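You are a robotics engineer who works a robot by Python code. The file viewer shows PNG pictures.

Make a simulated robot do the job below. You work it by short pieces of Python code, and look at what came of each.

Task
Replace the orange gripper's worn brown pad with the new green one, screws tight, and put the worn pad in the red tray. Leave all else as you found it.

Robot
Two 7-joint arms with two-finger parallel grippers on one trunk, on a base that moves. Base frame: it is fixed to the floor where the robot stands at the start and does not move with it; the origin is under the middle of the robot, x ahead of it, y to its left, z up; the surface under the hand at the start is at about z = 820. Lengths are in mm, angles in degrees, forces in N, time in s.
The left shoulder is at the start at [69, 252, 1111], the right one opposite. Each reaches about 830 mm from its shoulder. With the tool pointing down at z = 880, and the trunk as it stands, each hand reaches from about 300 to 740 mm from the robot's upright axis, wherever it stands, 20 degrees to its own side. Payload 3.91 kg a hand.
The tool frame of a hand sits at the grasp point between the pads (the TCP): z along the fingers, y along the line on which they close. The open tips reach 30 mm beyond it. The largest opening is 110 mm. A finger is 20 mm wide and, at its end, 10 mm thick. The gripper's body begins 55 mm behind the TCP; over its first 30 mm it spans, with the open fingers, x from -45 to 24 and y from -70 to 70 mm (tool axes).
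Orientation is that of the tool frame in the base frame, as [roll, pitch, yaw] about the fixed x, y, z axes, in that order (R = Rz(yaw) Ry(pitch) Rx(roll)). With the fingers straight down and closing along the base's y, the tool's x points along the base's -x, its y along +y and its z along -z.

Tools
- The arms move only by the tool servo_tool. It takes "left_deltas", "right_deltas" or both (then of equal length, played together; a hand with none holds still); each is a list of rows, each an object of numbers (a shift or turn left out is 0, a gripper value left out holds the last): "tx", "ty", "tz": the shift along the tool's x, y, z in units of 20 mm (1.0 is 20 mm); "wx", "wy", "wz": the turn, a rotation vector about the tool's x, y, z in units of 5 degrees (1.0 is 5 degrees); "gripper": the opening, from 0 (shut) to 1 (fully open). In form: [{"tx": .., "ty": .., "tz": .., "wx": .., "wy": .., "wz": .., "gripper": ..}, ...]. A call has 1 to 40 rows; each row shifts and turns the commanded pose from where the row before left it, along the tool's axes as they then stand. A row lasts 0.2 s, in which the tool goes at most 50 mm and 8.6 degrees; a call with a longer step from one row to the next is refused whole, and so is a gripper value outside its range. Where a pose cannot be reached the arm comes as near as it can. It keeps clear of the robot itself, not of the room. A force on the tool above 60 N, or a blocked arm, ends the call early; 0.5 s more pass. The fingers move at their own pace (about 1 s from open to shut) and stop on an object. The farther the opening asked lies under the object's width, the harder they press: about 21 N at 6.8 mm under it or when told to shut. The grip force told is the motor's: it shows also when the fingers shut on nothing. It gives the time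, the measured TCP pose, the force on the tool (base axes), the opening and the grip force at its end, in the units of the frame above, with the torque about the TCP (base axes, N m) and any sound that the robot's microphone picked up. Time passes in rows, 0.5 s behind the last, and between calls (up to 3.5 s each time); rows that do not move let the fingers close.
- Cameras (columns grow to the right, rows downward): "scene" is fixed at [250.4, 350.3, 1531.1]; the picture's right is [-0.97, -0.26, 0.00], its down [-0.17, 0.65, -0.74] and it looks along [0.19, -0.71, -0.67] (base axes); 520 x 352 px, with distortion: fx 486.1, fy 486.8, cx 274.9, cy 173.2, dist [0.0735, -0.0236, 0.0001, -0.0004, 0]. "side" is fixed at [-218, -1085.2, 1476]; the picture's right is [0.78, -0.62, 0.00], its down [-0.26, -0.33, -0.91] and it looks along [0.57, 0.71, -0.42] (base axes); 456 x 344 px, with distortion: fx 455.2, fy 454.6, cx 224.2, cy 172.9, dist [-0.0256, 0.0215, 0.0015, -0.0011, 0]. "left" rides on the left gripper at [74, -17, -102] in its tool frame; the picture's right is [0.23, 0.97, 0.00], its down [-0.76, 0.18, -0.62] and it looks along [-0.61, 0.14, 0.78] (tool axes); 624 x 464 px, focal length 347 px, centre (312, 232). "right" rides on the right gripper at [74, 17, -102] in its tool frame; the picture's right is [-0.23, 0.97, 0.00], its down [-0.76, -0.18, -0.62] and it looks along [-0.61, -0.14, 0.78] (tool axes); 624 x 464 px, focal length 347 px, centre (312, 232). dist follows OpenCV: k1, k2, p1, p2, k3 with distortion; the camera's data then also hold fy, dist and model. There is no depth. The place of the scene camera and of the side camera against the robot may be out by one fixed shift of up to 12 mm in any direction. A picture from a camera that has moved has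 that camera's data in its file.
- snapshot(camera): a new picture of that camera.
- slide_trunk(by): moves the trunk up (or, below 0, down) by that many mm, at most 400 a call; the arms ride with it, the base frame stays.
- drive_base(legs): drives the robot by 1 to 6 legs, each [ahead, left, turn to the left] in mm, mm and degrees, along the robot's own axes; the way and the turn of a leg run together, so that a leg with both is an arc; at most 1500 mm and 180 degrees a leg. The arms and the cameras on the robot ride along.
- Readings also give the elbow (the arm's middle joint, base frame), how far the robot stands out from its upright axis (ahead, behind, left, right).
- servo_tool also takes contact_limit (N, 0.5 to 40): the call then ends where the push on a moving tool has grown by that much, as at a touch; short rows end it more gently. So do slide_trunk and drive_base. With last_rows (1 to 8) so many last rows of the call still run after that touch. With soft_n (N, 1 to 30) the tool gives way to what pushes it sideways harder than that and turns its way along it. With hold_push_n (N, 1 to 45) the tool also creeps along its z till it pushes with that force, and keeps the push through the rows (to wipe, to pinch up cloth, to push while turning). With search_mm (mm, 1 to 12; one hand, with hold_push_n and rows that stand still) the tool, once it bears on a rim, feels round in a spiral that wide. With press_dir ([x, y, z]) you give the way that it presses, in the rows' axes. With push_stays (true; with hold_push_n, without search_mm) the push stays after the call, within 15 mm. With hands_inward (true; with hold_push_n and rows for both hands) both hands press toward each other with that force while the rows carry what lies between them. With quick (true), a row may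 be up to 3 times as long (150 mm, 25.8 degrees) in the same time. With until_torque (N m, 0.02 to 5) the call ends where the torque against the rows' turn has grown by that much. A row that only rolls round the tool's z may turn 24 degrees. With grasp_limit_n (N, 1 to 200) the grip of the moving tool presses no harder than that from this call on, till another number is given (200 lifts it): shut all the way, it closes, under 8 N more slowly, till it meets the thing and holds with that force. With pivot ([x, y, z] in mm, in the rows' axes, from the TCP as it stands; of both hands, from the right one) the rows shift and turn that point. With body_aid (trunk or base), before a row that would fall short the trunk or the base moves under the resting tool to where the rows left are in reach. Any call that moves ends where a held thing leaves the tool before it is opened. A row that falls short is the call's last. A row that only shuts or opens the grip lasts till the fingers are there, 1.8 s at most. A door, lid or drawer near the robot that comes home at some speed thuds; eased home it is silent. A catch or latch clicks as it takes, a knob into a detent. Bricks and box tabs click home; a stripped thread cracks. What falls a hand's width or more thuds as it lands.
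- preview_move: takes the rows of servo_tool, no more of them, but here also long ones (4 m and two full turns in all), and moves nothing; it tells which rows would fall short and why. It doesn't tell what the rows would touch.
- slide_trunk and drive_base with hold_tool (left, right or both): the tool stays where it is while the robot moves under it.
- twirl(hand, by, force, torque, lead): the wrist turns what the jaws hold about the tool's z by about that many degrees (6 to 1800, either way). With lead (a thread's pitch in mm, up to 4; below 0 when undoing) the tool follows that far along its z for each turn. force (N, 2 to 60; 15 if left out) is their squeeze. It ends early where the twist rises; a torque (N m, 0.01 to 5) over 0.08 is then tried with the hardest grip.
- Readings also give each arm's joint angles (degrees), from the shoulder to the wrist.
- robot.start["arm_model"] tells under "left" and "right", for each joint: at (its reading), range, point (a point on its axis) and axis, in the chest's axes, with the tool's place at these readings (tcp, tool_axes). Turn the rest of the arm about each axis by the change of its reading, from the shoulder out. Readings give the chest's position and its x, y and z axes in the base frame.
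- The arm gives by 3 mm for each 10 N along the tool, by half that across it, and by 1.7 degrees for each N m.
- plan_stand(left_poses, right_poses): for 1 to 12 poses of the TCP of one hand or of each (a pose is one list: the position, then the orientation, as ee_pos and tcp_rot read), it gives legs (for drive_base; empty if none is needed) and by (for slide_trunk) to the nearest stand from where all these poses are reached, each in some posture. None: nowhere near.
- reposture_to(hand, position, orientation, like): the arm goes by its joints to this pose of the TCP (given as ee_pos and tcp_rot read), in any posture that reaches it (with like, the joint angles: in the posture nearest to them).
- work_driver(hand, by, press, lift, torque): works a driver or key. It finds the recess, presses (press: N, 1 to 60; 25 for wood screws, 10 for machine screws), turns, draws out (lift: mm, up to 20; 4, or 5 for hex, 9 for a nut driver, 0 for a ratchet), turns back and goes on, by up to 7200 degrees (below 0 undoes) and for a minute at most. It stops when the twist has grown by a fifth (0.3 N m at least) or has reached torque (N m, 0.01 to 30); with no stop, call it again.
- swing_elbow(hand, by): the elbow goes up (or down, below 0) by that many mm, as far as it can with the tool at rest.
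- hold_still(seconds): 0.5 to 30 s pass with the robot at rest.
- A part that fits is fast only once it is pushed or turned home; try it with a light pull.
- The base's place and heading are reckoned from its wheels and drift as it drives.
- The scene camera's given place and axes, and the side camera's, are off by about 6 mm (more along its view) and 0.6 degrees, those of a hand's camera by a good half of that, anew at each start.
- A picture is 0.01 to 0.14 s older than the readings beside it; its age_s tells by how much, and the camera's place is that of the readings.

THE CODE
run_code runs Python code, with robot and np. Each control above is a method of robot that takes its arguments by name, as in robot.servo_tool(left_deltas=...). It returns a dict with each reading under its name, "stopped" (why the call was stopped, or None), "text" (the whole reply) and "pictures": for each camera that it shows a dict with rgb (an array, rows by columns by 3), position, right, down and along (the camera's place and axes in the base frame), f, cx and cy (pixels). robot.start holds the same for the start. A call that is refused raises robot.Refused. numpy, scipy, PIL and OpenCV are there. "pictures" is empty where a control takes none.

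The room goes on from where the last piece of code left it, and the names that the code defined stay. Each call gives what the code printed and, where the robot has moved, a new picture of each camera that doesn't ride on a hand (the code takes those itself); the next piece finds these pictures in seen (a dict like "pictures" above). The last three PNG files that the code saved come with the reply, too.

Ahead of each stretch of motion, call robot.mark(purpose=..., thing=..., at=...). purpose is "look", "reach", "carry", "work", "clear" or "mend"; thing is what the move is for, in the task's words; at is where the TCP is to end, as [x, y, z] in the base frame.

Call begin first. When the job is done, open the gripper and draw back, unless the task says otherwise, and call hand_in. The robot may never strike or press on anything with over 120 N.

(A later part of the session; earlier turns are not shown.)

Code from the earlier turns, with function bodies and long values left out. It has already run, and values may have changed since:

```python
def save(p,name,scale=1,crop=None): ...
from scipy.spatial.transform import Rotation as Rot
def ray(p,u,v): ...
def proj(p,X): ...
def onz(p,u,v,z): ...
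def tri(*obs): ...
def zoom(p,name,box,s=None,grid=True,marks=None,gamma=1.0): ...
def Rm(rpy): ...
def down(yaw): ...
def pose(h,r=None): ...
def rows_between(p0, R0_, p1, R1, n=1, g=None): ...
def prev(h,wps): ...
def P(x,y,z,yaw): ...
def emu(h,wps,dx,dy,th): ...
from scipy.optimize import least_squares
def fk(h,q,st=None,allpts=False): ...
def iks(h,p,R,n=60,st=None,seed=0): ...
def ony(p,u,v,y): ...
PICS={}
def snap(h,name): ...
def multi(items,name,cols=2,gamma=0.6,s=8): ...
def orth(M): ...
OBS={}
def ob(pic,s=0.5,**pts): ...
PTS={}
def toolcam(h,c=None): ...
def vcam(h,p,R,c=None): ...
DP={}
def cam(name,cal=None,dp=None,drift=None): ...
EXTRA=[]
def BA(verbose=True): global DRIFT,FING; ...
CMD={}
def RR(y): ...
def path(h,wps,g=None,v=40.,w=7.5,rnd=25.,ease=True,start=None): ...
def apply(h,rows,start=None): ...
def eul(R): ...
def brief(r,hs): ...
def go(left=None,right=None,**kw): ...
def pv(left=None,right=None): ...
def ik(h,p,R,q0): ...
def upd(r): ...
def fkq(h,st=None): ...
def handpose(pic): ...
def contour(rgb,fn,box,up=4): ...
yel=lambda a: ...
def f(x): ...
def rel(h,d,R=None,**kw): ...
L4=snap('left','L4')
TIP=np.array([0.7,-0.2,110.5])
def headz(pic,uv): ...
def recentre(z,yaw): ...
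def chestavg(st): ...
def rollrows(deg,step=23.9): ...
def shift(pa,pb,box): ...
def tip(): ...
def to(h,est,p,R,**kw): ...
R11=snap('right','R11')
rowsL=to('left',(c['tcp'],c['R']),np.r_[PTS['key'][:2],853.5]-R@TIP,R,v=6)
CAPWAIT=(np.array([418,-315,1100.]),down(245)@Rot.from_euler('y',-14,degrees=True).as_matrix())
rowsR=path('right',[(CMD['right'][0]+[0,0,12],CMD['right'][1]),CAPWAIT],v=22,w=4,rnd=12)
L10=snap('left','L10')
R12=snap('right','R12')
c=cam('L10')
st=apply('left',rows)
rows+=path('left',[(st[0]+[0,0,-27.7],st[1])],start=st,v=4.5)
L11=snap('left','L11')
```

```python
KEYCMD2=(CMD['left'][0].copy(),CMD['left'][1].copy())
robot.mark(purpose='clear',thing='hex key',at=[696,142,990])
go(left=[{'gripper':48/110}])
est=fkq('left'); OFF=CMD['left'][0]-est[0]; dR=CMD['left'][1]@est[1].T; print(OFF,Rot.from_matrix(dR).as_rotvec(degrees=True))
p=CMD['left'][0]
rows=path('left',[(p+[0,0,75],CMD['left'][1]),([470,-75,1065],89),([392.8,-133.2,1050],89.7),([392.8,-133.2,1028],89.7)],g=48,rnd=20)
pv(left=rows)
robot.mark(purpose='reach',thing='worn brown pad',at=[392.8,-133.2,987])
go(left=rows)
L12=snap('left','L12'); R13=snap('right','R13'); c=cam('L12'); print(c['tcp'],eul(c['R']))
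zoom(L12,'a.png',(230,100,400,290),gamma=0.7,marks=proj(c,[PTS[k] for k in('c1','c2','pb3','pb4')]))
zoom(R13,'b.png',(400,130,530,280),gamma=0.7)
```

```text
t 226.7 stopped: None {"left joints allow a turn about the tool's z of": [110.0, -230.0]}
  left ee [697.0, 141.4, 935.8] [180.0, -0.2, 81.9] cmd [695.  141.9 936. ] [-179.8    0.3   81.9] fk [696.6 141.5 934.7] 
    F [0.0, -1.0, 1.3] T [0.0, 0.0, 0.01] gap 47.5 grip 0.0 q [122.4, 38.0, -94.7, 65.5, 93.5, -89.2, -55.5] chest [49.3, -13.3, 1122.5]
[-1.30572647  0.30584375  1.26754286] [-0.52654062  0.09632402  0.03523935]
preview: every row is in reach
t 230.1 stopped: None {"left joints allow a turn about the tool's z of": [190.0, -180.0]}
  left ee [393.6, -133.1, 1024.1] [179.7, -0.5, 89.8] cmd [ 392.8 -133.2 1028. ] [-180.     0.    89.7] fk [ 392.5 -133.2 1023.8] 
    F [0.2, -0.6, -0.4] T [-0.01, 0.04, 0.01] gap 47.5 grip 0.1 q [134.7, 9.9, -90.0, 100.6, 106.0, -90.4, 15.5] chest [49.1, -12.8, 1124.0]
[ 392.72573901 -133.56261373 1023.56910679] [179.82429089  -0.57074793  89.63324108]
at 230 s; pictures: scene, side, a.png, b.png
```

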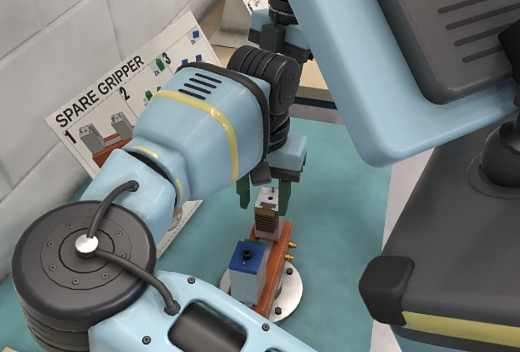

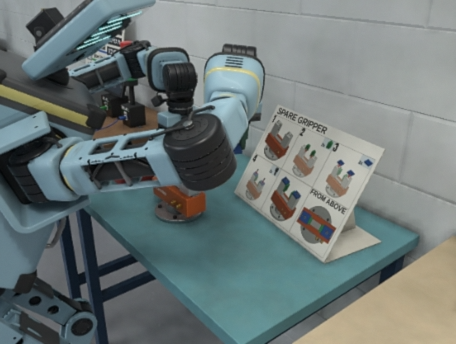

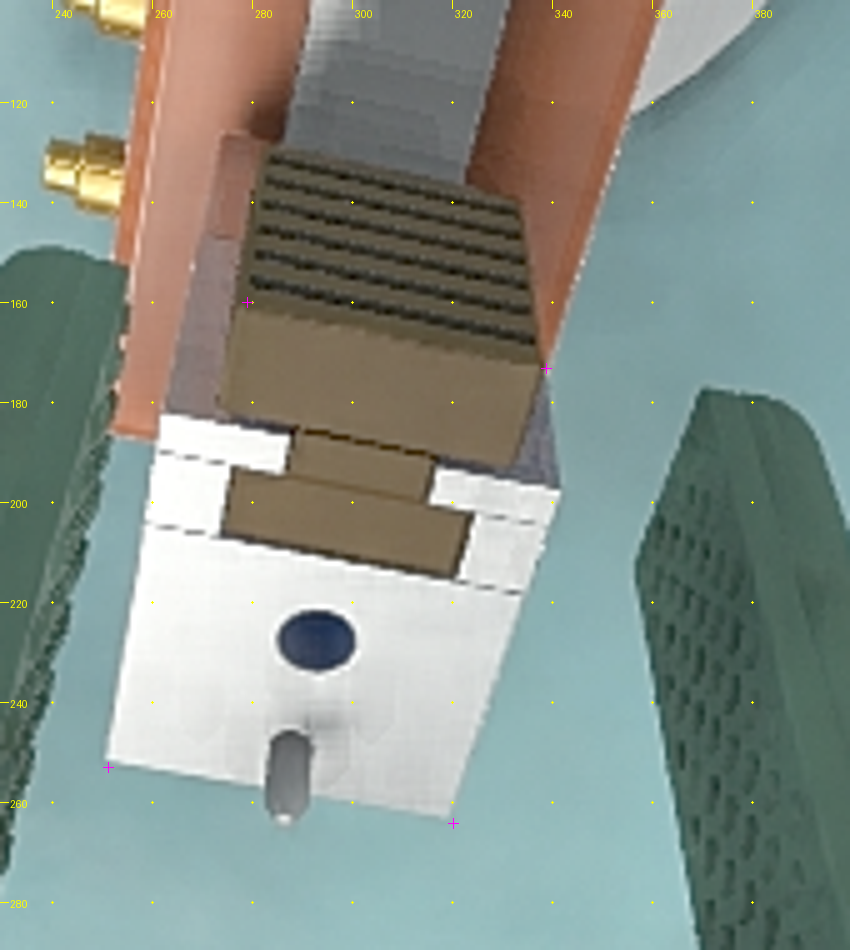

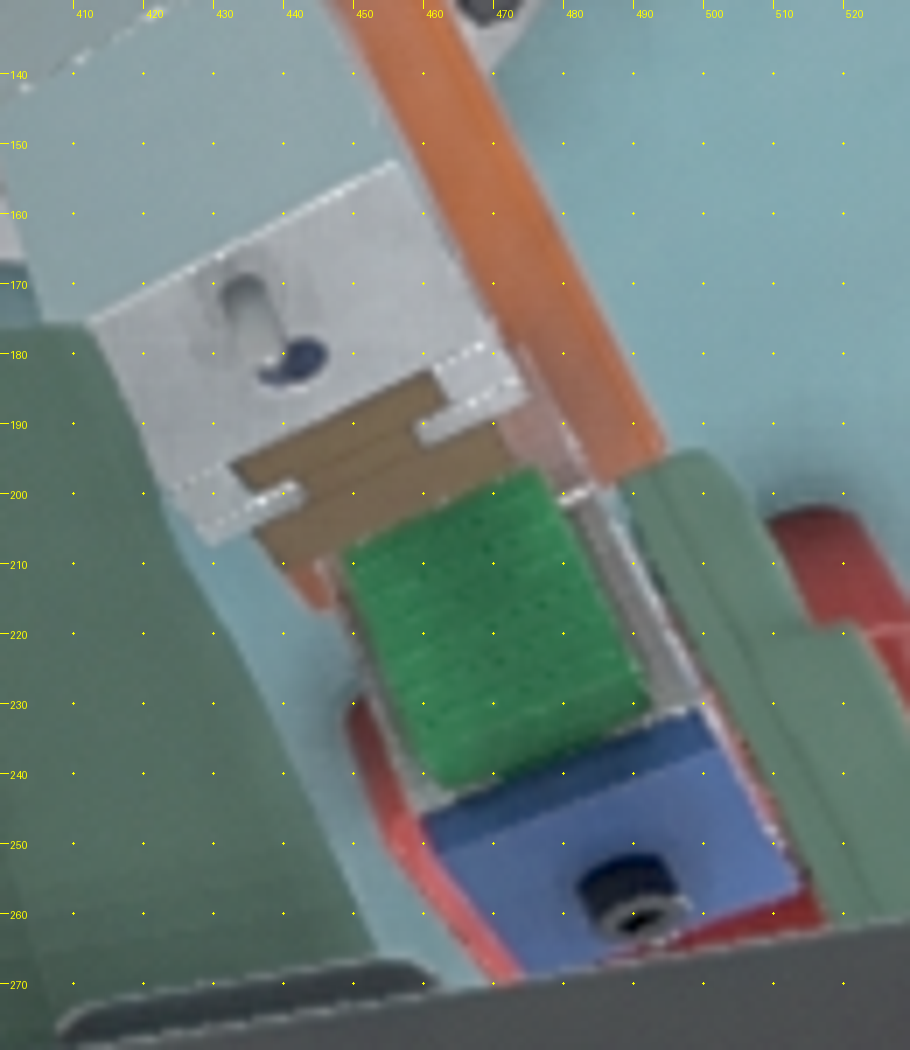

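```python
zoom(L12,'a.png',(255,122,347,222),gamma=0.9,s=12)
zoom(L12,'b.png',(245,195,340,270),gamma=1.2,s=12)
```

```text
at 230 s; pictures: a.png, b.png
```

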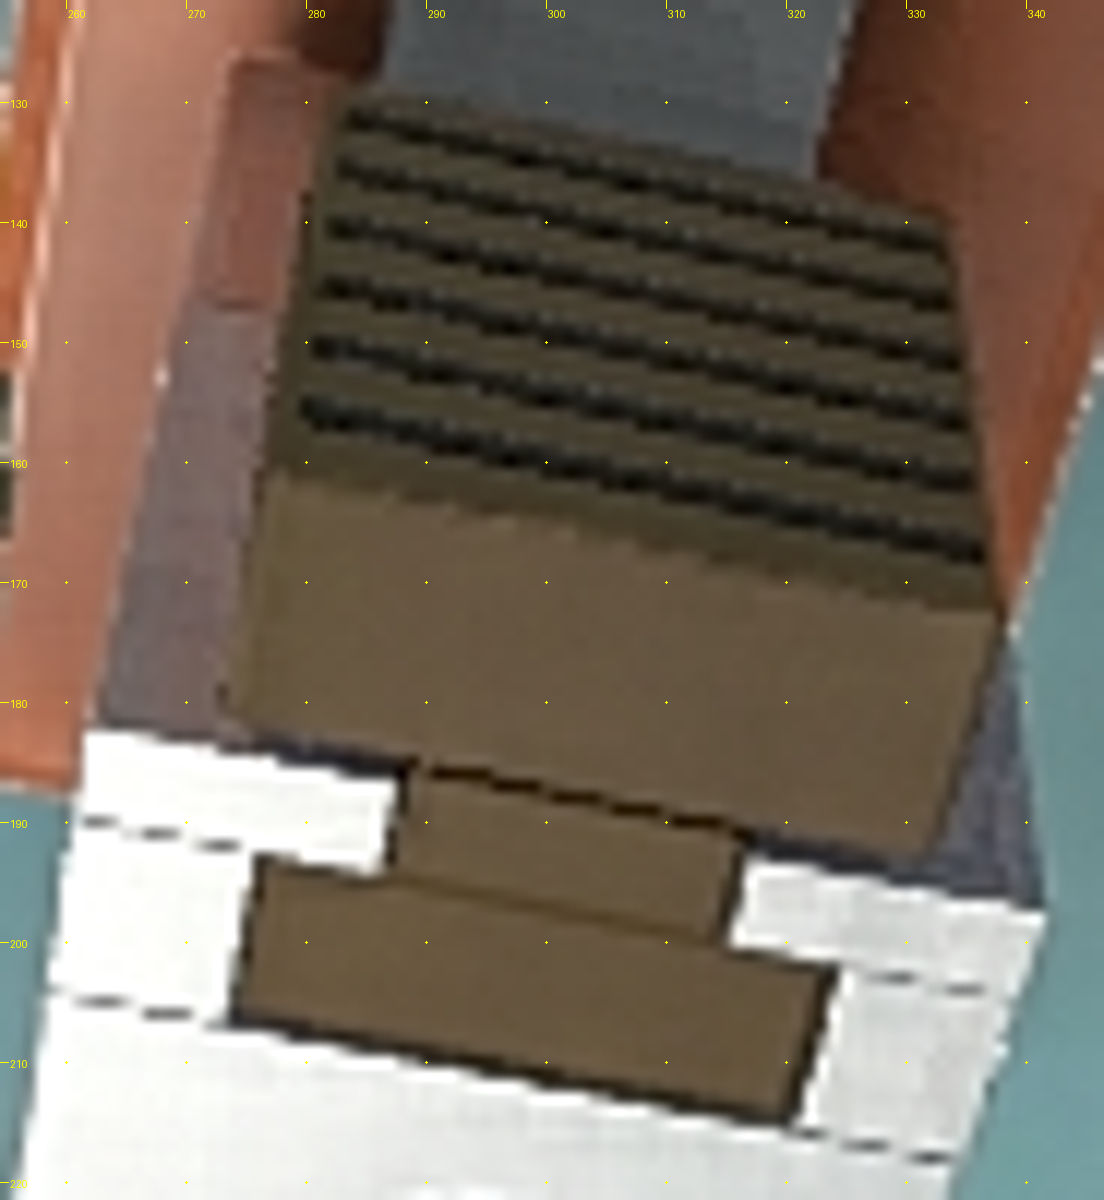

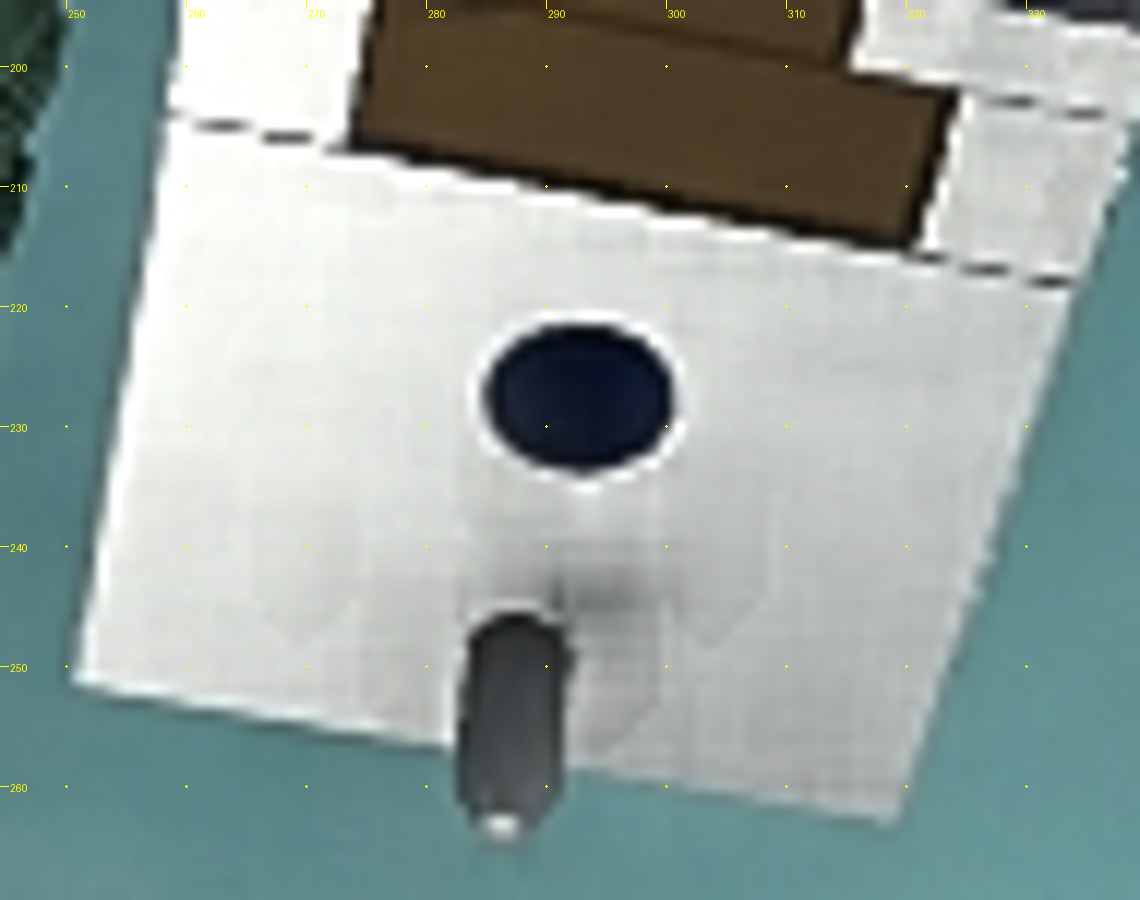

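```python
ob('L12',c1=(250.5,251.6),c2=(319.3,263.3),f4=(261.6,182),f3=(341.7,197.3),t1=(273.5,206.9),t2=(321,215.5),hole=(292.7,227.7),pb4=(276.7,160.3),pb3=(338.3,172.7),pb1=(273,181.8),pb2=(331.3,193),q4=(281.5,128.3))
ob('R13',0.6,c1=(456.3,152.5),c2=(411.5,175.3),f4=(475.3,186),f3=(429.8,207.7),t1=(461,182.3),t2=(432.5,195.8),hole=(442,181),h1=(499.5,231),h2=(459.5,246),sg=(490.5,260.7),g1=(502.3,236.5))
ob('L1',q4=(264.3,29.7))
EXTRA.append(lambda p:np.array([p[n][2]-p['c1'][2] for n in('f3','f4','t1','t2','hole')]+[p[n][2]-p['pb1'][2] for n in('pb2','pb3','pb4')])/0.2)
EXTRA.append(lambda p:(p['q4'][:2]-p['pb4'][:2])/0.4)
for k in (('L5','tip'),('R3','tip'),('S5','tip')): OBS.pop(k,None)
BA()
c=cam('L12'); print(c['tcp'],eul(c['R']),DP['L12'])
z=PTS['c1'][2]
print('slot',[onz(c,*q,z).round(1) for q in [(324.5,201.8),(275.6,192.6),(287.8,186.3),(316.7,192.8)]])
```

```text
D0 {}
L0 {'key': [-0.2, 0.9]}
L1 {'b3': [1.1, -0.2], 'pb3': [1.0, 0.2], 'pb4': [-1.1, -0.1]}
L12 {}
L2 {}
L3 {}
L5 {'pb3': [0.3, 0.9]}
L9 {}
R0 {'b1': [0.1, 1.1], 'g1': [1.4, 0.6]}
R1 {}
R13 {'c2': [-3.7, 2.7]}
R3 {}
R9 {}
S0 {}
S5 {}
left [[0.2, 0.4], [-0.3, -0.2], [0.3, -0.1], [0.0, 0.6], [0.3, 0.1], [-0.4, -0.0], [0.1, -0.3]] [[0.1, 0.3], [-0.2, -0.1], [-0.1, -0.1], [0.2, -0.3]]
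right [[-0.0, -0.1], [0.0, 0.3], [-0.2, -0.0], [0.1, 0.0], [0.4, -0.0], [0.0, -0.4]] [[-0.0, -0.3], [-0.1, 0.1], [-0.1, 0.1], [0.1, 0.2]]
cost 67.01739887570224 drift [ 0.25  0.14 -0.29] fing [ 19.31  30.02   1.26  23.11 -63.59  25.14  45.81]
left [2.05 0.47 2.02 0.02 0.03 0.07]
right [-2.2  -1.52  2.86 -0.    0.31  0.25]
scene [-0.12  4.78 -1.06  0.23 -0.07 -0.77]
side [-3.07  0.62 -8.78 -0.18 -0.19 -0.05]
H [696.8 142.8 934.2]; b1 [ 372.5 -190.8  986.6]; b2 [ 412.  -190.8  986.7]; b3 [ 412.3 -145.4  986.7]; b4 [ 372.8 -145.2  986.8]; c1 [ 372.5 -190.6  979.2]; c2 [ 411.8 -190.8  979.2]; f3 [ 412.4 -145.1  979.2]; f4 [ 372.6 -145.1  979.1]; g1 [373.4 -68.7 986.6]; g2 [413.  -68.4 986.6]; g3 [413.1 -23.1 986.7]; g4 [373.7 -22.8 986.6]; h1 [373.3 -68.6 979.4]; h2 [412.3 -69.4 979.7]; hole [ 392.2 -169.   979.1]; k1 [522.6 121.3 850.1]; k2 [719.8  94.5 850.1]; k3 [553.5 354.1 850.2]; k4 [753.8 331.1 850.1]; key [696.6 142.4 850.1]; n_bl [675.7 291.9 850.1]; n_bl2 [686.6 290.5 850.1]; pb1 [ 377.8 -143.9  978.3]; pb2 [ 407.  -144.2  978.3]; pb3 [ 407.1 -132.9  978.2]; pb4 [ 378.  -132.7  978.3]; pg1 [378.3 -81.1 977.7]; pg4 [378.2 -70.7 979.6]; q4 [ 377.8 -133.   939.4]; sb [ 392.4 -169.2  994.3]; sg [393.4 -44.7 993.8]; t1 [ 380.4 -157.9  979.2]; t2 [ 404.9 -158.   979.2]; 
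[ 393.08796392 -133.59988121 1023.523008  ] [179.80994856  -0.56246543  89.61891738] [ 0.36222491 -0.03726749 -0.04609879 -0.00837592 -0.01428727 -0.01446553]
slot [array([ 404.7, -149.5,  979.2]), array([ 380.1, -149.4,  979.2]), array([ 385.2, -144.7,  979.2]), array([ 399.7, -145.2,  979.2])]
at 230 s; pictures: none, as the robot has not moved
```

```python
del OBS[('R13','c2')]
PADG=np.array([392.5,-132.9,984.5]); PADY=89.8
rows=to('left',(c['tcp'],c['R']),PADG,PADY,g=44,v=16)+[{'gripper':0.}]
r=go(left=rows)
L13=snap('left','L13'); R14=snap('right','R14'); PADFK=fkq('left'); print(PADFK[0],eul(PADFK[1]))
zoom(L13,'a.png',(230,110,400,300),gamma=0.7)
```

```text
t 231.9 stopped: None {"left joints allow a turn about the tool's z of": [190.0, -180.0]}
  left ee [393.1, -131.3, 985.4] [-179.8, 0.1, 89.8] cmd [ 392.2 -132.5  989. ] [-179.8    0.6   89.9] fk [ 392.9 -133.8  986. ] 
    F [-0.4, 0.8, -0.2] T [0.0, 0.02, 0.01] gap 29.1 grip 20.8 q [131.9, 10.6, -93.0, 102.7, 102.6, -86.4, 16.4] chest [49.0, -14.4, 1123.0]
[ 393.09462251 -132.67718956  986.30530005] [-179.80669906    0.22498127   89.77168204]
at 232 s; pictures: scene, side, a.png
```

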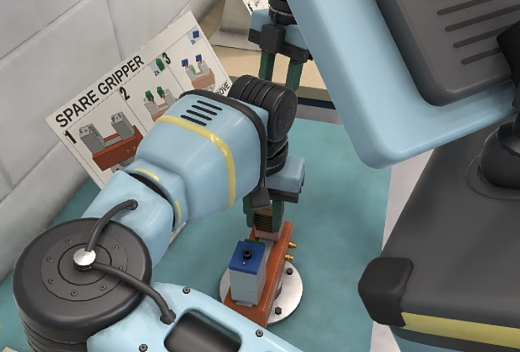

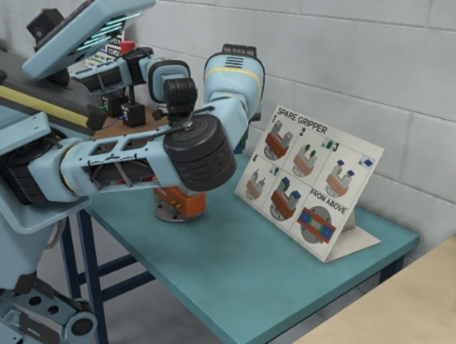

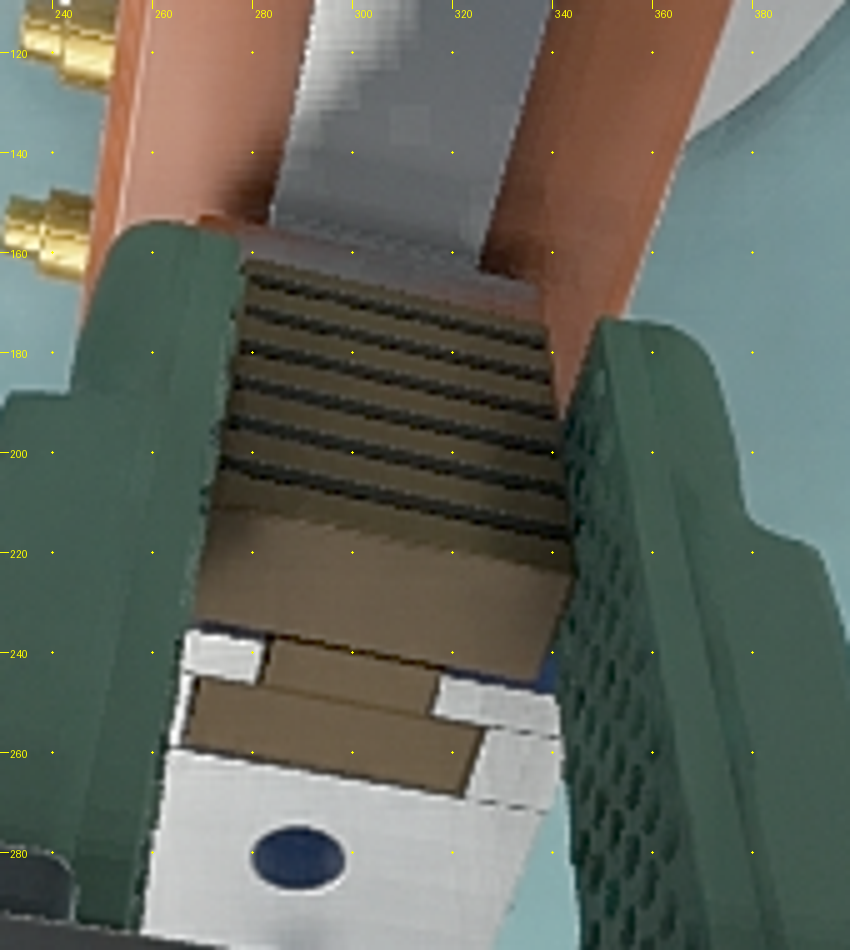

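```python
CMD['left']=fkq('left')
robot.mark(purpose='work',thing='worn brown pad',at=[392.5,-132.9,1034])
r=go(left=rel('left',[0,0,48],v=5),contact_limit=12)
L14=snap('left','L14'); R15=snap('right','R15'); print(fkq('left')[0],eul(fkq('left')[1]))
zoom(L14,'a.png',(230,110,400,300),gamma=0.7)
zoom(R15,'b.png',(400,130,530,280),gamma=0.7)
PICS['D1']=dict(robot.start['pictures']['side'],hand='side')
c0=cam('L0'); c1=cam('L1')
print(tri((c0,432,118),(c1,565,93.5)))
for z in (850,856): print([onz(c0,*q,z).round() for q in [(432,119),(568,150),(623,20),(475,0)]])
print('floor',[onz(c0,*q,823).round() for q in [(434,103),(548,136),(615,35)]])
```

```text
t 234.6 stopped: None {"left joints allow a turn about the tool's z of": [190.0, -180.0]}
  left ee [393.3, -132.8, 1033.1] [-179.8, 0.1, 89.8] cmd [ 393.1 -132.7 1034.3] [-179.8    0.2   89.8] fk [ 392.9 -132.6 1033.3] 
    F [0.3, -0.3, 0.0] T [0.01, 0.02, 0.0] gap 29.1 grip 21.0 q [135.8, 10.6, -89.7, 100.6, 107.4, -90.1, 15.1] chest [49.0, -14.0, 1124.1]
[ 392.88250137 -131.89471248 1032.65608539] [-1.79702212e+02  1.09572334e-01  8.97734619e+01]
(array([451. , 130.1, 860.8]), [0.0, 0.0])
[array([455., 135., 850.]), array([454., 290., 850.]), array([340., 256., 850.]), array([355., 127., 850.])]
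[array([453., 133., 856.]), array([452., 285., 856.]), array([340., 251., 856.]), array([355., 124., 856.])]
floor [array([447., 141., 823.]), array([452., 281., 823.]), array([351., 279., 823.])]
at 235 s; pictures: scene, side, a.png, b.png
```

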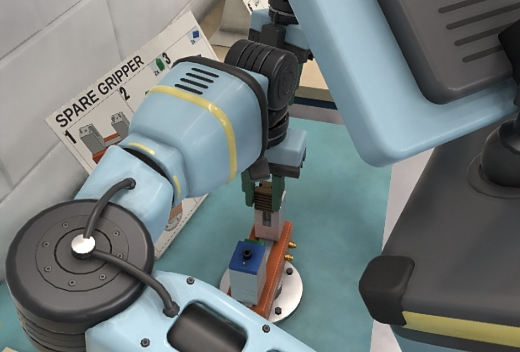

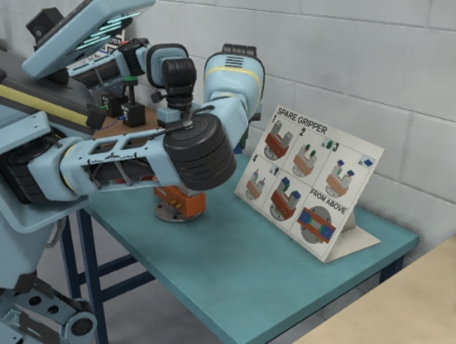

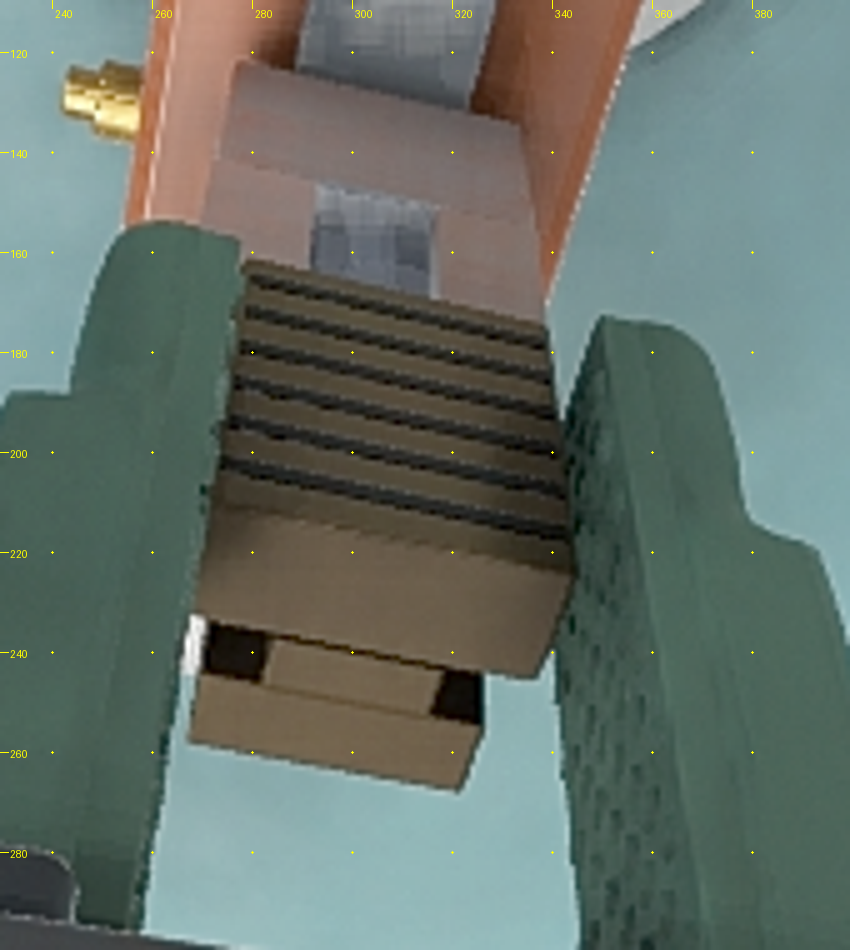

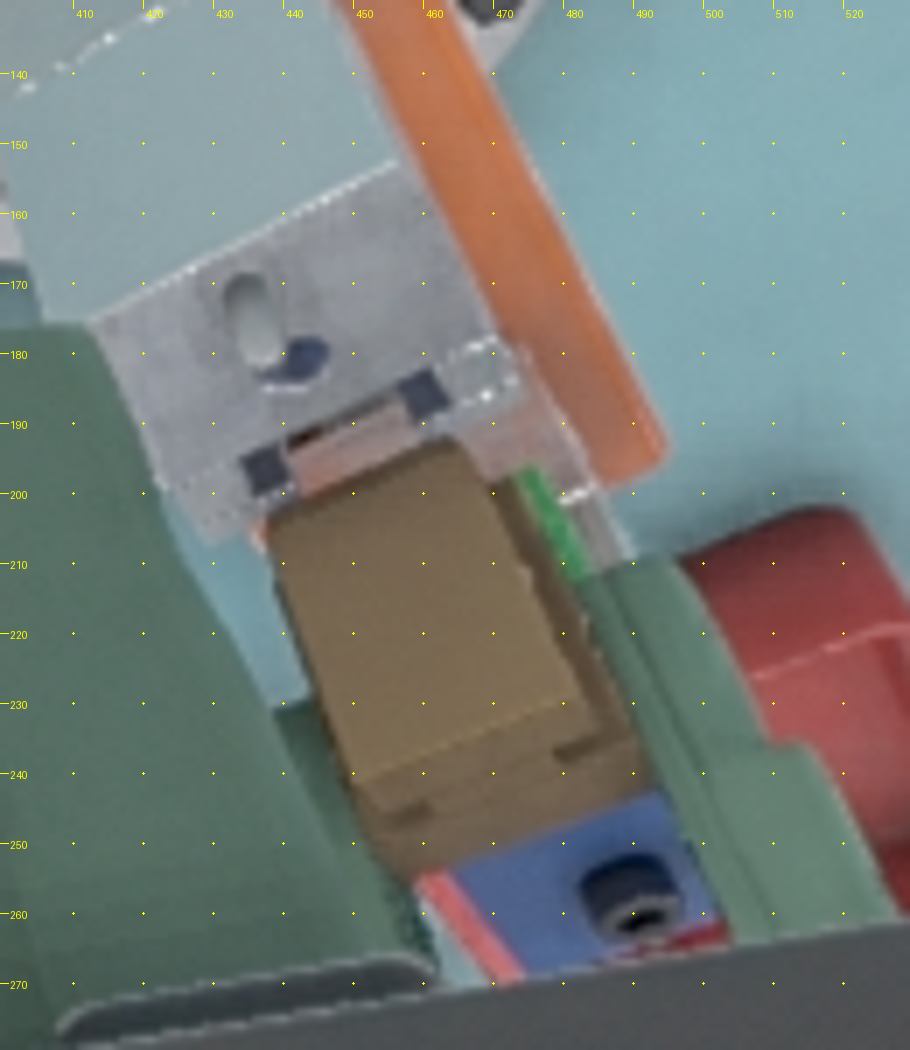

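```python
CMD['left']=fkq('left'); p=CMD['left'][0]
for yaw,x,y in ((130,398,205),(160,400,200),(172,405,195)):
    rows=path('left',[([393,-128,1072],90),([400,20,1072],90+(yaw-90)*.45),([x,y-25,960],yaw),([x,y,905],yaw),([x,y,868],yaw)],rnd=25)
    rows2=path('left',[([x,y,930],yaw),([640,295,965],172),([679,305,935],172),([679,305,895],172)],start=apply('left',rows))
    print(yaw,len(rows),len(rows2)); pv(left=rows+rows2)
c=cam('L2')
for z in (888,889,890): print(z,[onz(c,*q,z).round(1) for q in [(517,81.5),(560.5,74.7),(556.7,91),(514.2,97.5),(516.7,104.3),(550.5,99.2),(547.7,110),(514.3,114.7)]])
```

```text
130 14 12
preview: every row is in reach
160 14 12
preview: every row is in reach
172 16 12
preview: every row is in reach
888 [array([676.3, 292.4, 888. ]), array([680.3, 321.5, 888. ]), array([691.7, 320.4, 888. ]), array([687.7, 291.1, 888. ]), array([693.5, 293.2, 888. ]), array([696.7, 316.8, 888. ]), array([704.7, 315.8, 888. ]), array([701.3, 292. , 888. ])]
889 [array([675.9, 291.9, 889. ]), array([679.9, 321. , 889. ]), array([691.2, 319.9, 889. ]), array([687.2, 290.7, 889. ]), array([693. , 292.8, 889. ]), array([696.2, 316.3, 889. ]), array([704.2, 315.2, 889. ]), array([700.7, 291.5, 889. ])]
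890 [array([675.5, 291.5, 890. ]), array([679.5, 320.4, 890. ]), array([690.7, 319.3, 890. ]), array([686.7, 290.2, 890. ]), array([692.5, 292.3, 890. ]), array([695.7, 315.7, 890. ]), array([703.6, 314.7, 890. ]), array([700.2, 291.1, 890. ])]
at 235 s; pictures: scene, side
```

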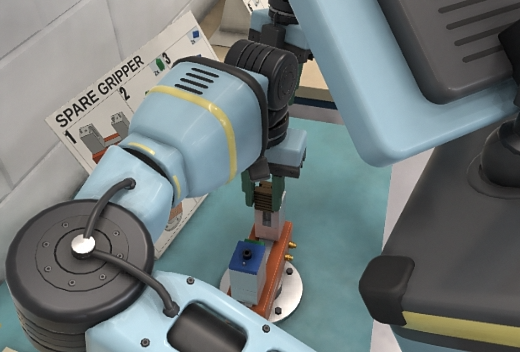

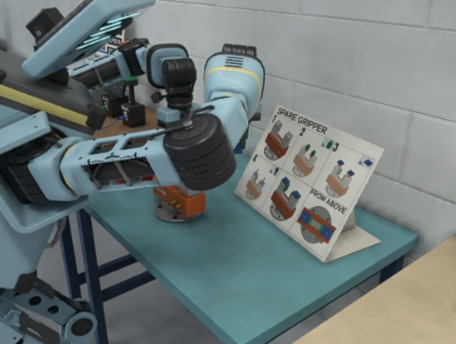

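```python
yaw,x,y=160,398,203
robot.mark(purpose='carry',thing='worn brown pad',at=[x,y,870])
rows=path('left',[([393,-128,1075],90),([400,20,1075],122),([x,y-25,965],yaw),([x,y,915],yaw),([x,y,882],yaw)],rnd=25,v=35)
go(left=rows)
L15=snap('left','L15'); save(L15,'a.png',2)
CMD['left']=fkq('left')
r=go(left=rel('left',[0,0,-18],v=3),contact_limit=2.5)
print(fkq('left')[0])
```

```text
t 238.1 stopped: None {"left joints allow a turn about the tool's z of": [230.0, -110.0]}
  left ee [400.2, 201.8, 880.7] [-179.8, 0.1, 160.2] cmd [398. 203. 882.] [180.  -0. 160.] fk [401.8 202.6 881.6] 
    F [0.2, -0.1, 0.3] T [0.04, 0.0, 0.03] gap 29.1 grip 21.3 q [125.7, 75.2, -107.6, 140.7, 82.5, -81.6, 61.2] chest [49.1, -14.1, 1123.9]
t 239.9 stopped: stopped in row 7 (left hand): the force on the tool changed by as much as was asked; the commanded pose now lies on the row's line, as far along as the tool got {"left joints allow a turn about the tool's z of": [230.0, -110.0], 'stopped in row 7 (left hand)': "the force on the tool changed by as much as was asked; the commanded pose now lies on the row's line, as far along as the tool got"}
  left ee [400.0, 202.8, 869.5] [-179.8, 0.2, 160.2] cmd [401.6 203.4 863.4] [-179.9    0.3  160.2] fk [399.1 201.5 869.5] 
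    F [-0.3, 0.0, 1.1] T [-0.03, 0.01, 0.01] gap 29.1 grip 21.3 q [123.7, 74.8, -108.3, 140.7, 80.2, -80.3, 61.9] chest [49.0, -14.1, 1123.9]
[399.03846177 202.24564355 869.27503371]
at 240 s; pictures: scene, side, a.png
```

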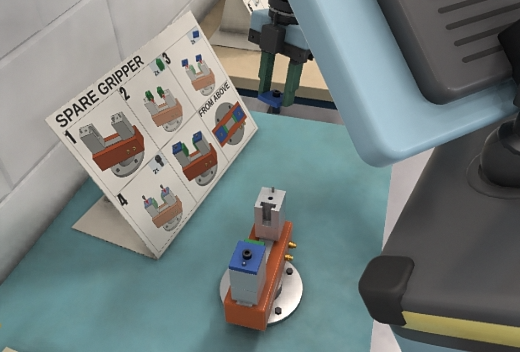

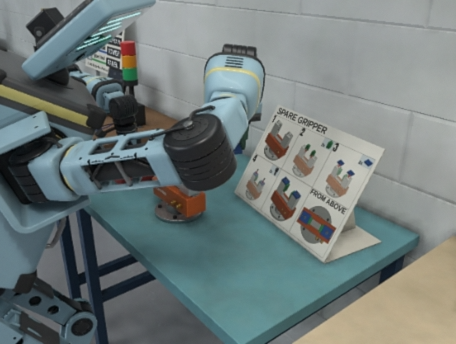

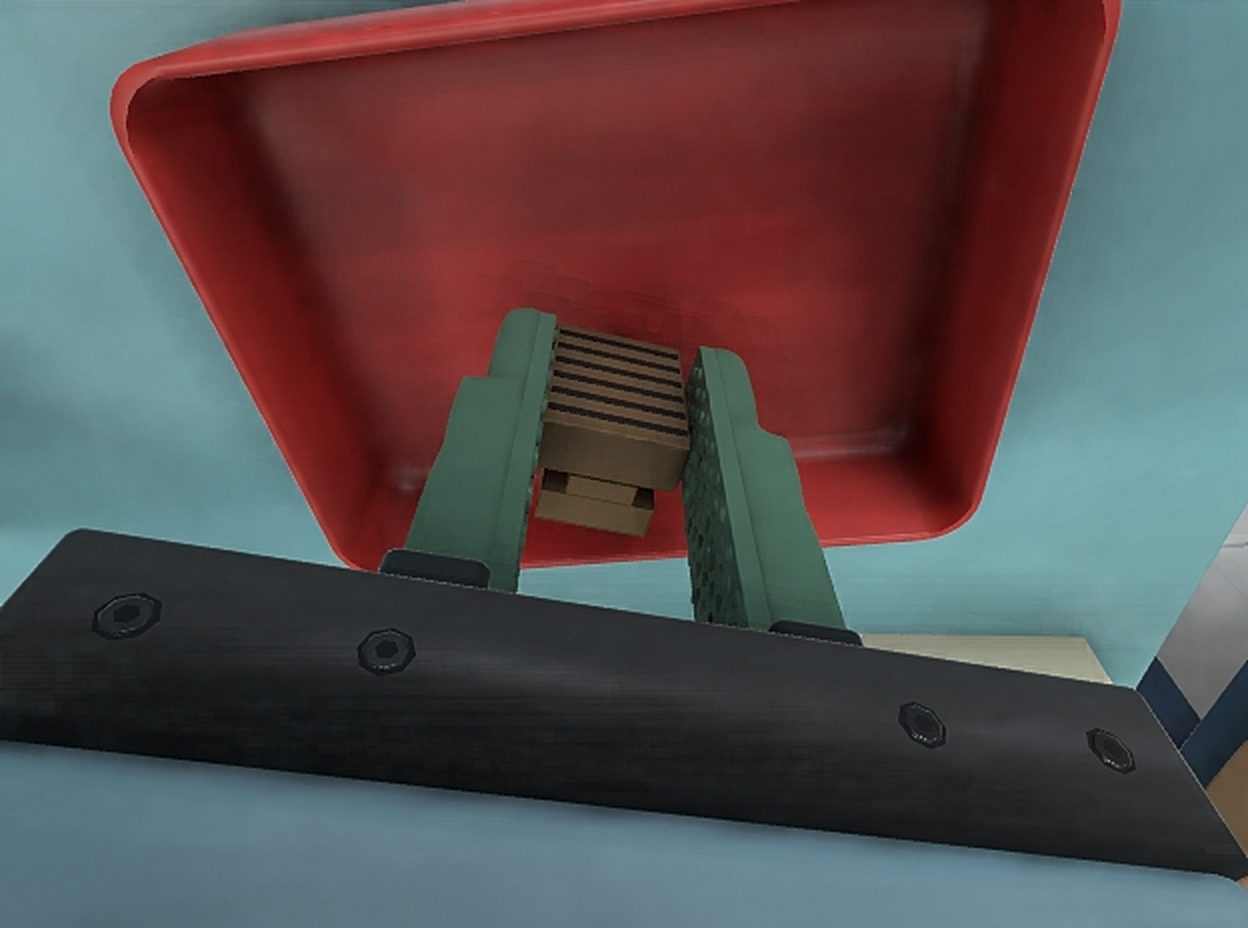

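```python
robot.mark(purpose='clear',thing='worn brown pad',at=[399,202,930])
go(left=[{'gripper':48/110}])
CMD['left']=fkq('left'); p=CMD['left'][0]
robot.mark(purpose='reach',thing='new green pad',at=[677.9,306.5,897])
rows=path('left',[(p+[0,0,70],160),([660,302,965],172.2),([677.9,306.5,936],172.2)],g=48,rnd=20)
pv(left=rows); go(left=rows)
L16=snap('left','L16'); c=cam('L16'); print(c['tcp'],eul(c['R']))
zoom(L16,'a.png',(250,115,370,235),gamma=0.9,marks=proj(c,[[675.9,291.9,889],[679.9,321,889],[704.2,315.2,889],[700.7,291.5,889],PTS['n_bl']]))
save(L16,'b.png',1.5)
```

```text
t 240.5 stopped: None {"left joints allow a turn about the tool's z of": [230.0, -110.0]}
  left ee [400.0, 202.9, 869.4] [-179.8, 0.2, 160.2] cmd [400.  202.8 869.5] [-179.8    0.2  160.2] fk [399.1 201.5 869.5] 
    F [-0.2, 0.3, 0.0] T [-0.02, 0.0, -0.03] gap 48.1 grip 0.0 q [123.7, 74.8, -108.3, 140.7, 80.2, -80.3, 61.9] chest [49.0, -14.1, 1123.9]
preview: every row is in reach
t 243.2 stopped: None {"left joints allow a turn about the tool's z of": [190.0, -150.0]}
  left ee [676.9, 307.0, 936.1] [180.0, 0.2, 171.9] cmd [677.9 306.5 936. ] [180.    0.  172.2] fk [676.7 307.9 937. ] 
    F [1.2, -0.8, 0.1] T [0.02, 0.01, 0.01] gap 48.1 grip 0.0 q [125.5, 58.4, -99.2, 72.8, 94.4, -87.8, 21.1] chest [48.3, -12.7, 1125.6]
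[677.11538183 307.39670947 935.92169636] [-1.79975495e+02  1.27066833e-01  1.71852647e+02]
at 243 s; pictures: scene, side, a.png, b.png
```

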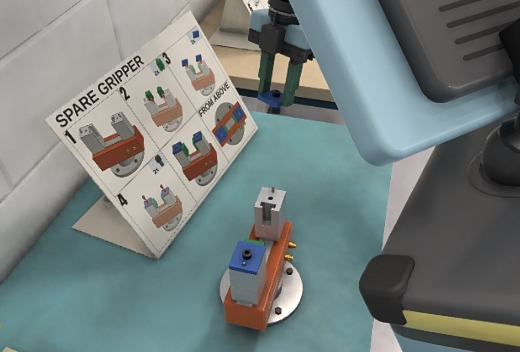

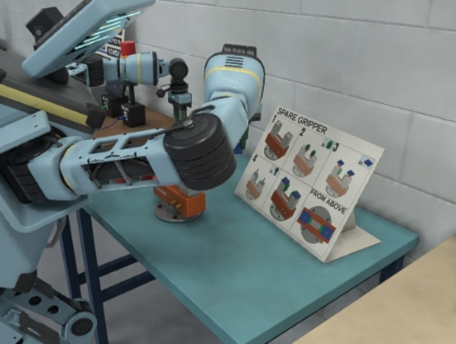

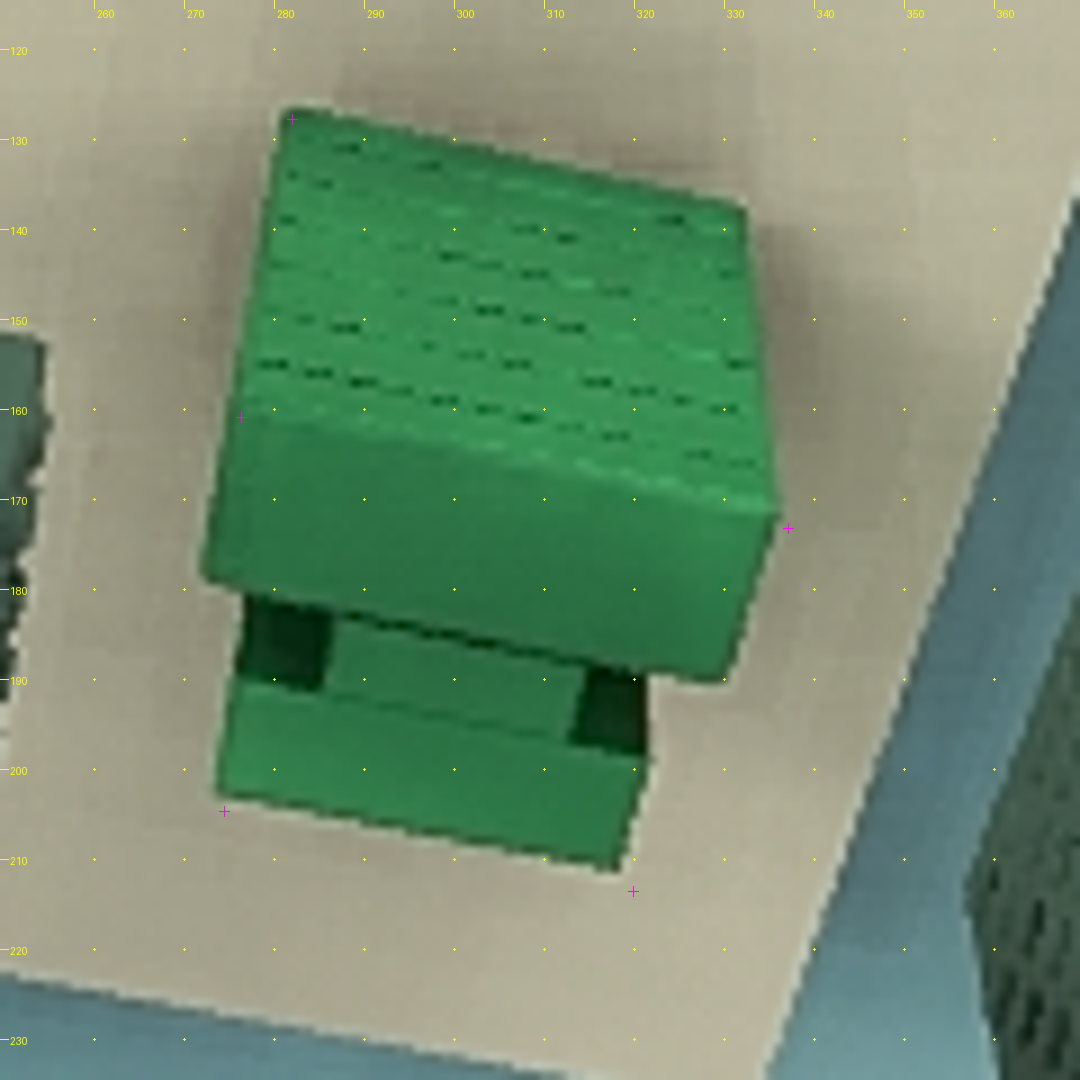

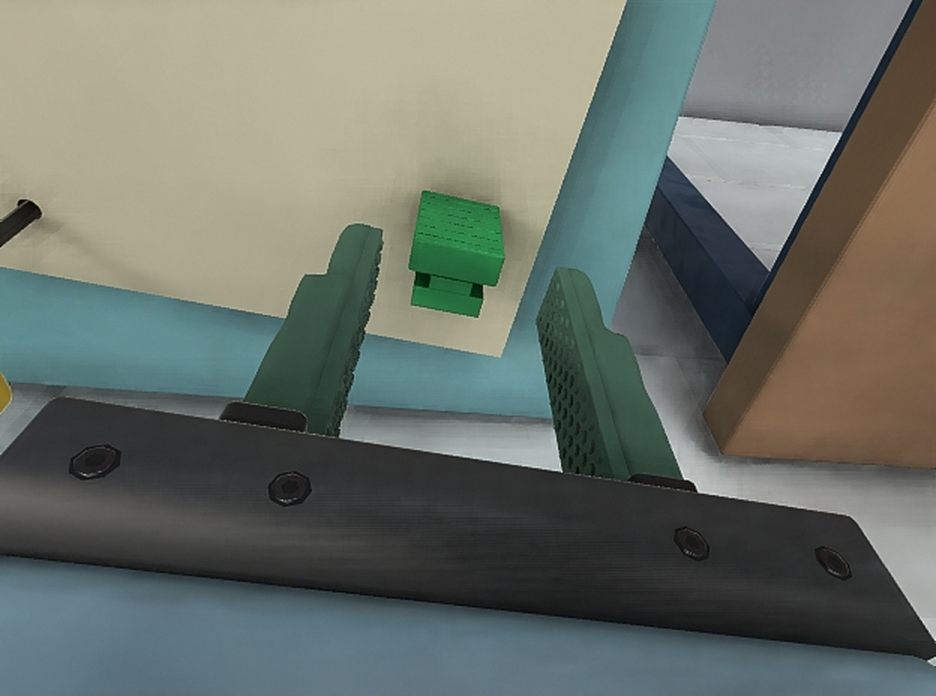

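```python
PM=dict(bl=(0,-14.6,39),br=(0,14.6,39),tl=(0,-14.6,0),tr=(0,14.6,0),kl=(-11.5,-14.6,0),kr=(-11.5,14.6,0),el=(-25,-11.85,0),er=(-25,11.85,0),fr=(-17,11.85,0),fl=(-17,-11.85,0))
def padfit(obs,free_rot=True,x0=None):
    t=toolcam('left'); ks=list(obs); M=np.array([PM[k] for k in ks],float); O=np.array([obs[k] for k in ks])
    def f(x):
        P_=M@Rot.from_rotvec(np.radians(x[3:])).as_matrix().T+x[:3]
        return np.r_[(proj(t,P_)-O).ravel()/0.4,x[3:5]/0.4]
    s=least_squares(f,[0,0,10,0,0,0]); print(s.x.round(2),(s.fun[:-2]*0.4).round(1)); return s.x
xg=padfit(dict(bl=(281,126),br=(332.3,137.3),tl=(275.3,159.3),tr=(336,171),kl=(271.5,179),kr=(330.3,190.7),el=(273.3,202.7),er=(318.3,211.5),fr=(321.7,198.7)))
multi([(L14,(255,150,355,275))],'a.png',cols=1,s=9,gamma=0.7)
print(c['tcp']+c['R']@xg[:3])
```

```text
[-0.14 -1.48 47.74  0.    0.15 -0.4 ] [ 0.2  0.1 -0.1 -0.2  0.2 -0.7 -0.1 -0.2  0.3  0.6 -0.4  0.1 -0.1  0.4
 -0.1 -0.1  0.2  0.1]
[677.14457047 305.87755266 888.18067159]
at 243 s; pictures: a.png
```

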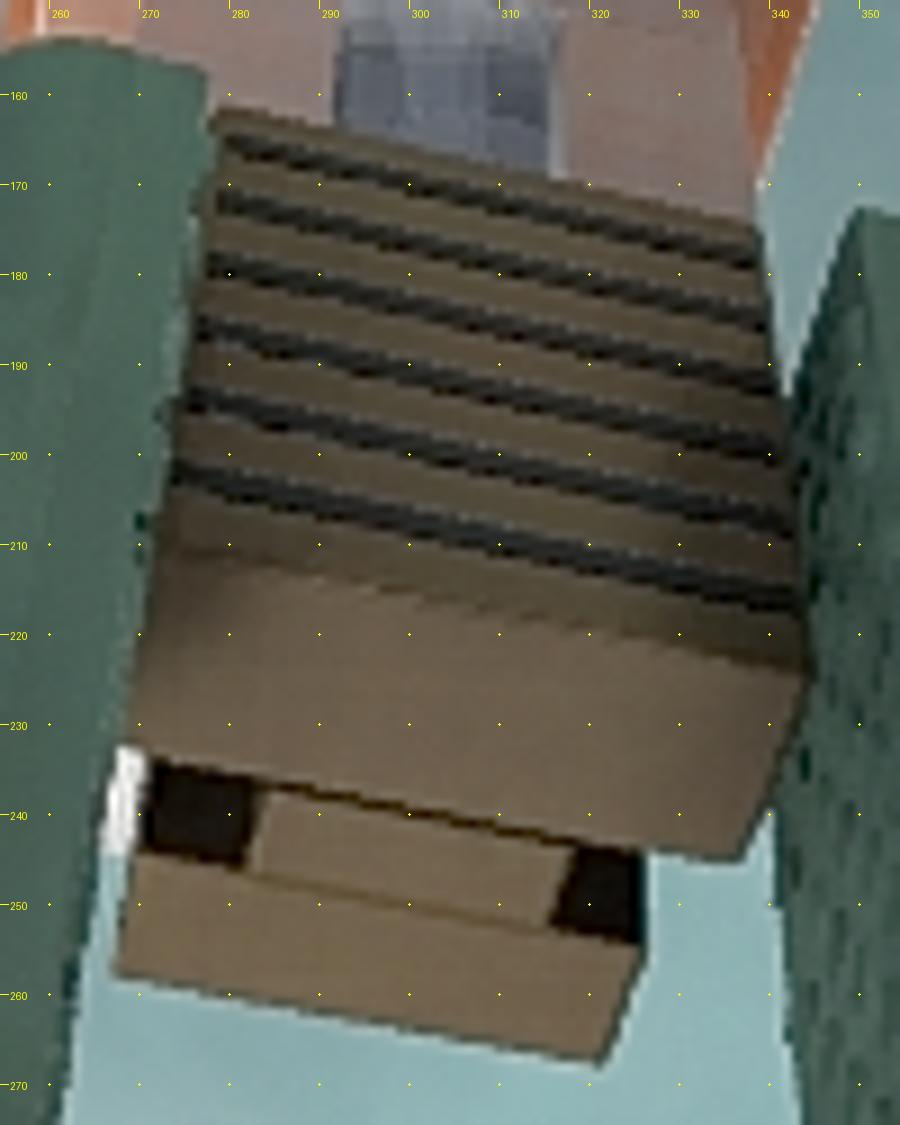

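```python
xb=padfit(dict(bl=(278.3,161),br=(338.7,174.2),tr=(344.3,224),kr=(337,245.5),el=(267.2,258),er=(321.5,268.2),fr=(326.5,254.8)))
Pn=c['tcp']+c['R']@xg[:3]
Rn=down(eul(c['R'])[2]+0.3)
tgt=Pn-Rn@np.array([xb[0],0,xb[2]]); print(tgt,eul(Rn))
CMD['left']=(c['tcp'].copy(),c['R'].copy())
rows=to('left',(c['tcp'],c['R']),tgt,Rn,g=44,v=16)+[{'gripper':0.}]
r=go(left=rows)
L17=snap('left','L17'); print(fkq('left')[0],eul(fkq('left')[1]))
multi([(L17,(255,150,355,275))],'a.png',cols=1,s=9,gamma=0.8)
```

```text
[-0.33 -0.15  6.76 -0.15 -0.01  0.41] [-0.1  0.1  0.1  0.   0.5  0.  -0.5  0.4 -0.2  0.3  0.2 -0.4 -0.  -0.4]
[676.82089383 305.9221634  894.93931933] [180.           0.         172.15264687]
t 244.8 stopped: None {"left joints allow a turn about the tool's z of": [190.0, -150.0]}
  left ee [677.3, 305.2, 895.8] [-179.9, 0.2, 172.5] cmd [676.8 305.9 894.9] [180.    0.  172.2] fk [676.4 305.8 896.1] 
    F [0.4, 0.6, 0.4] T [-0.04, -0.02, -0.05] gap 29.0 grip 21.3 q [121.9, 57.8, -101.5, 72.4, 94.3, -82.3, 21.8] chest [47.3, -12.8, 1127.2]
[676.46221854 305.19344458 896.1258409 ] [1.79966553e+02 1.77826270e-01 1.72425567e+02]
at 245 s; pictures: scene, side, a.png
```

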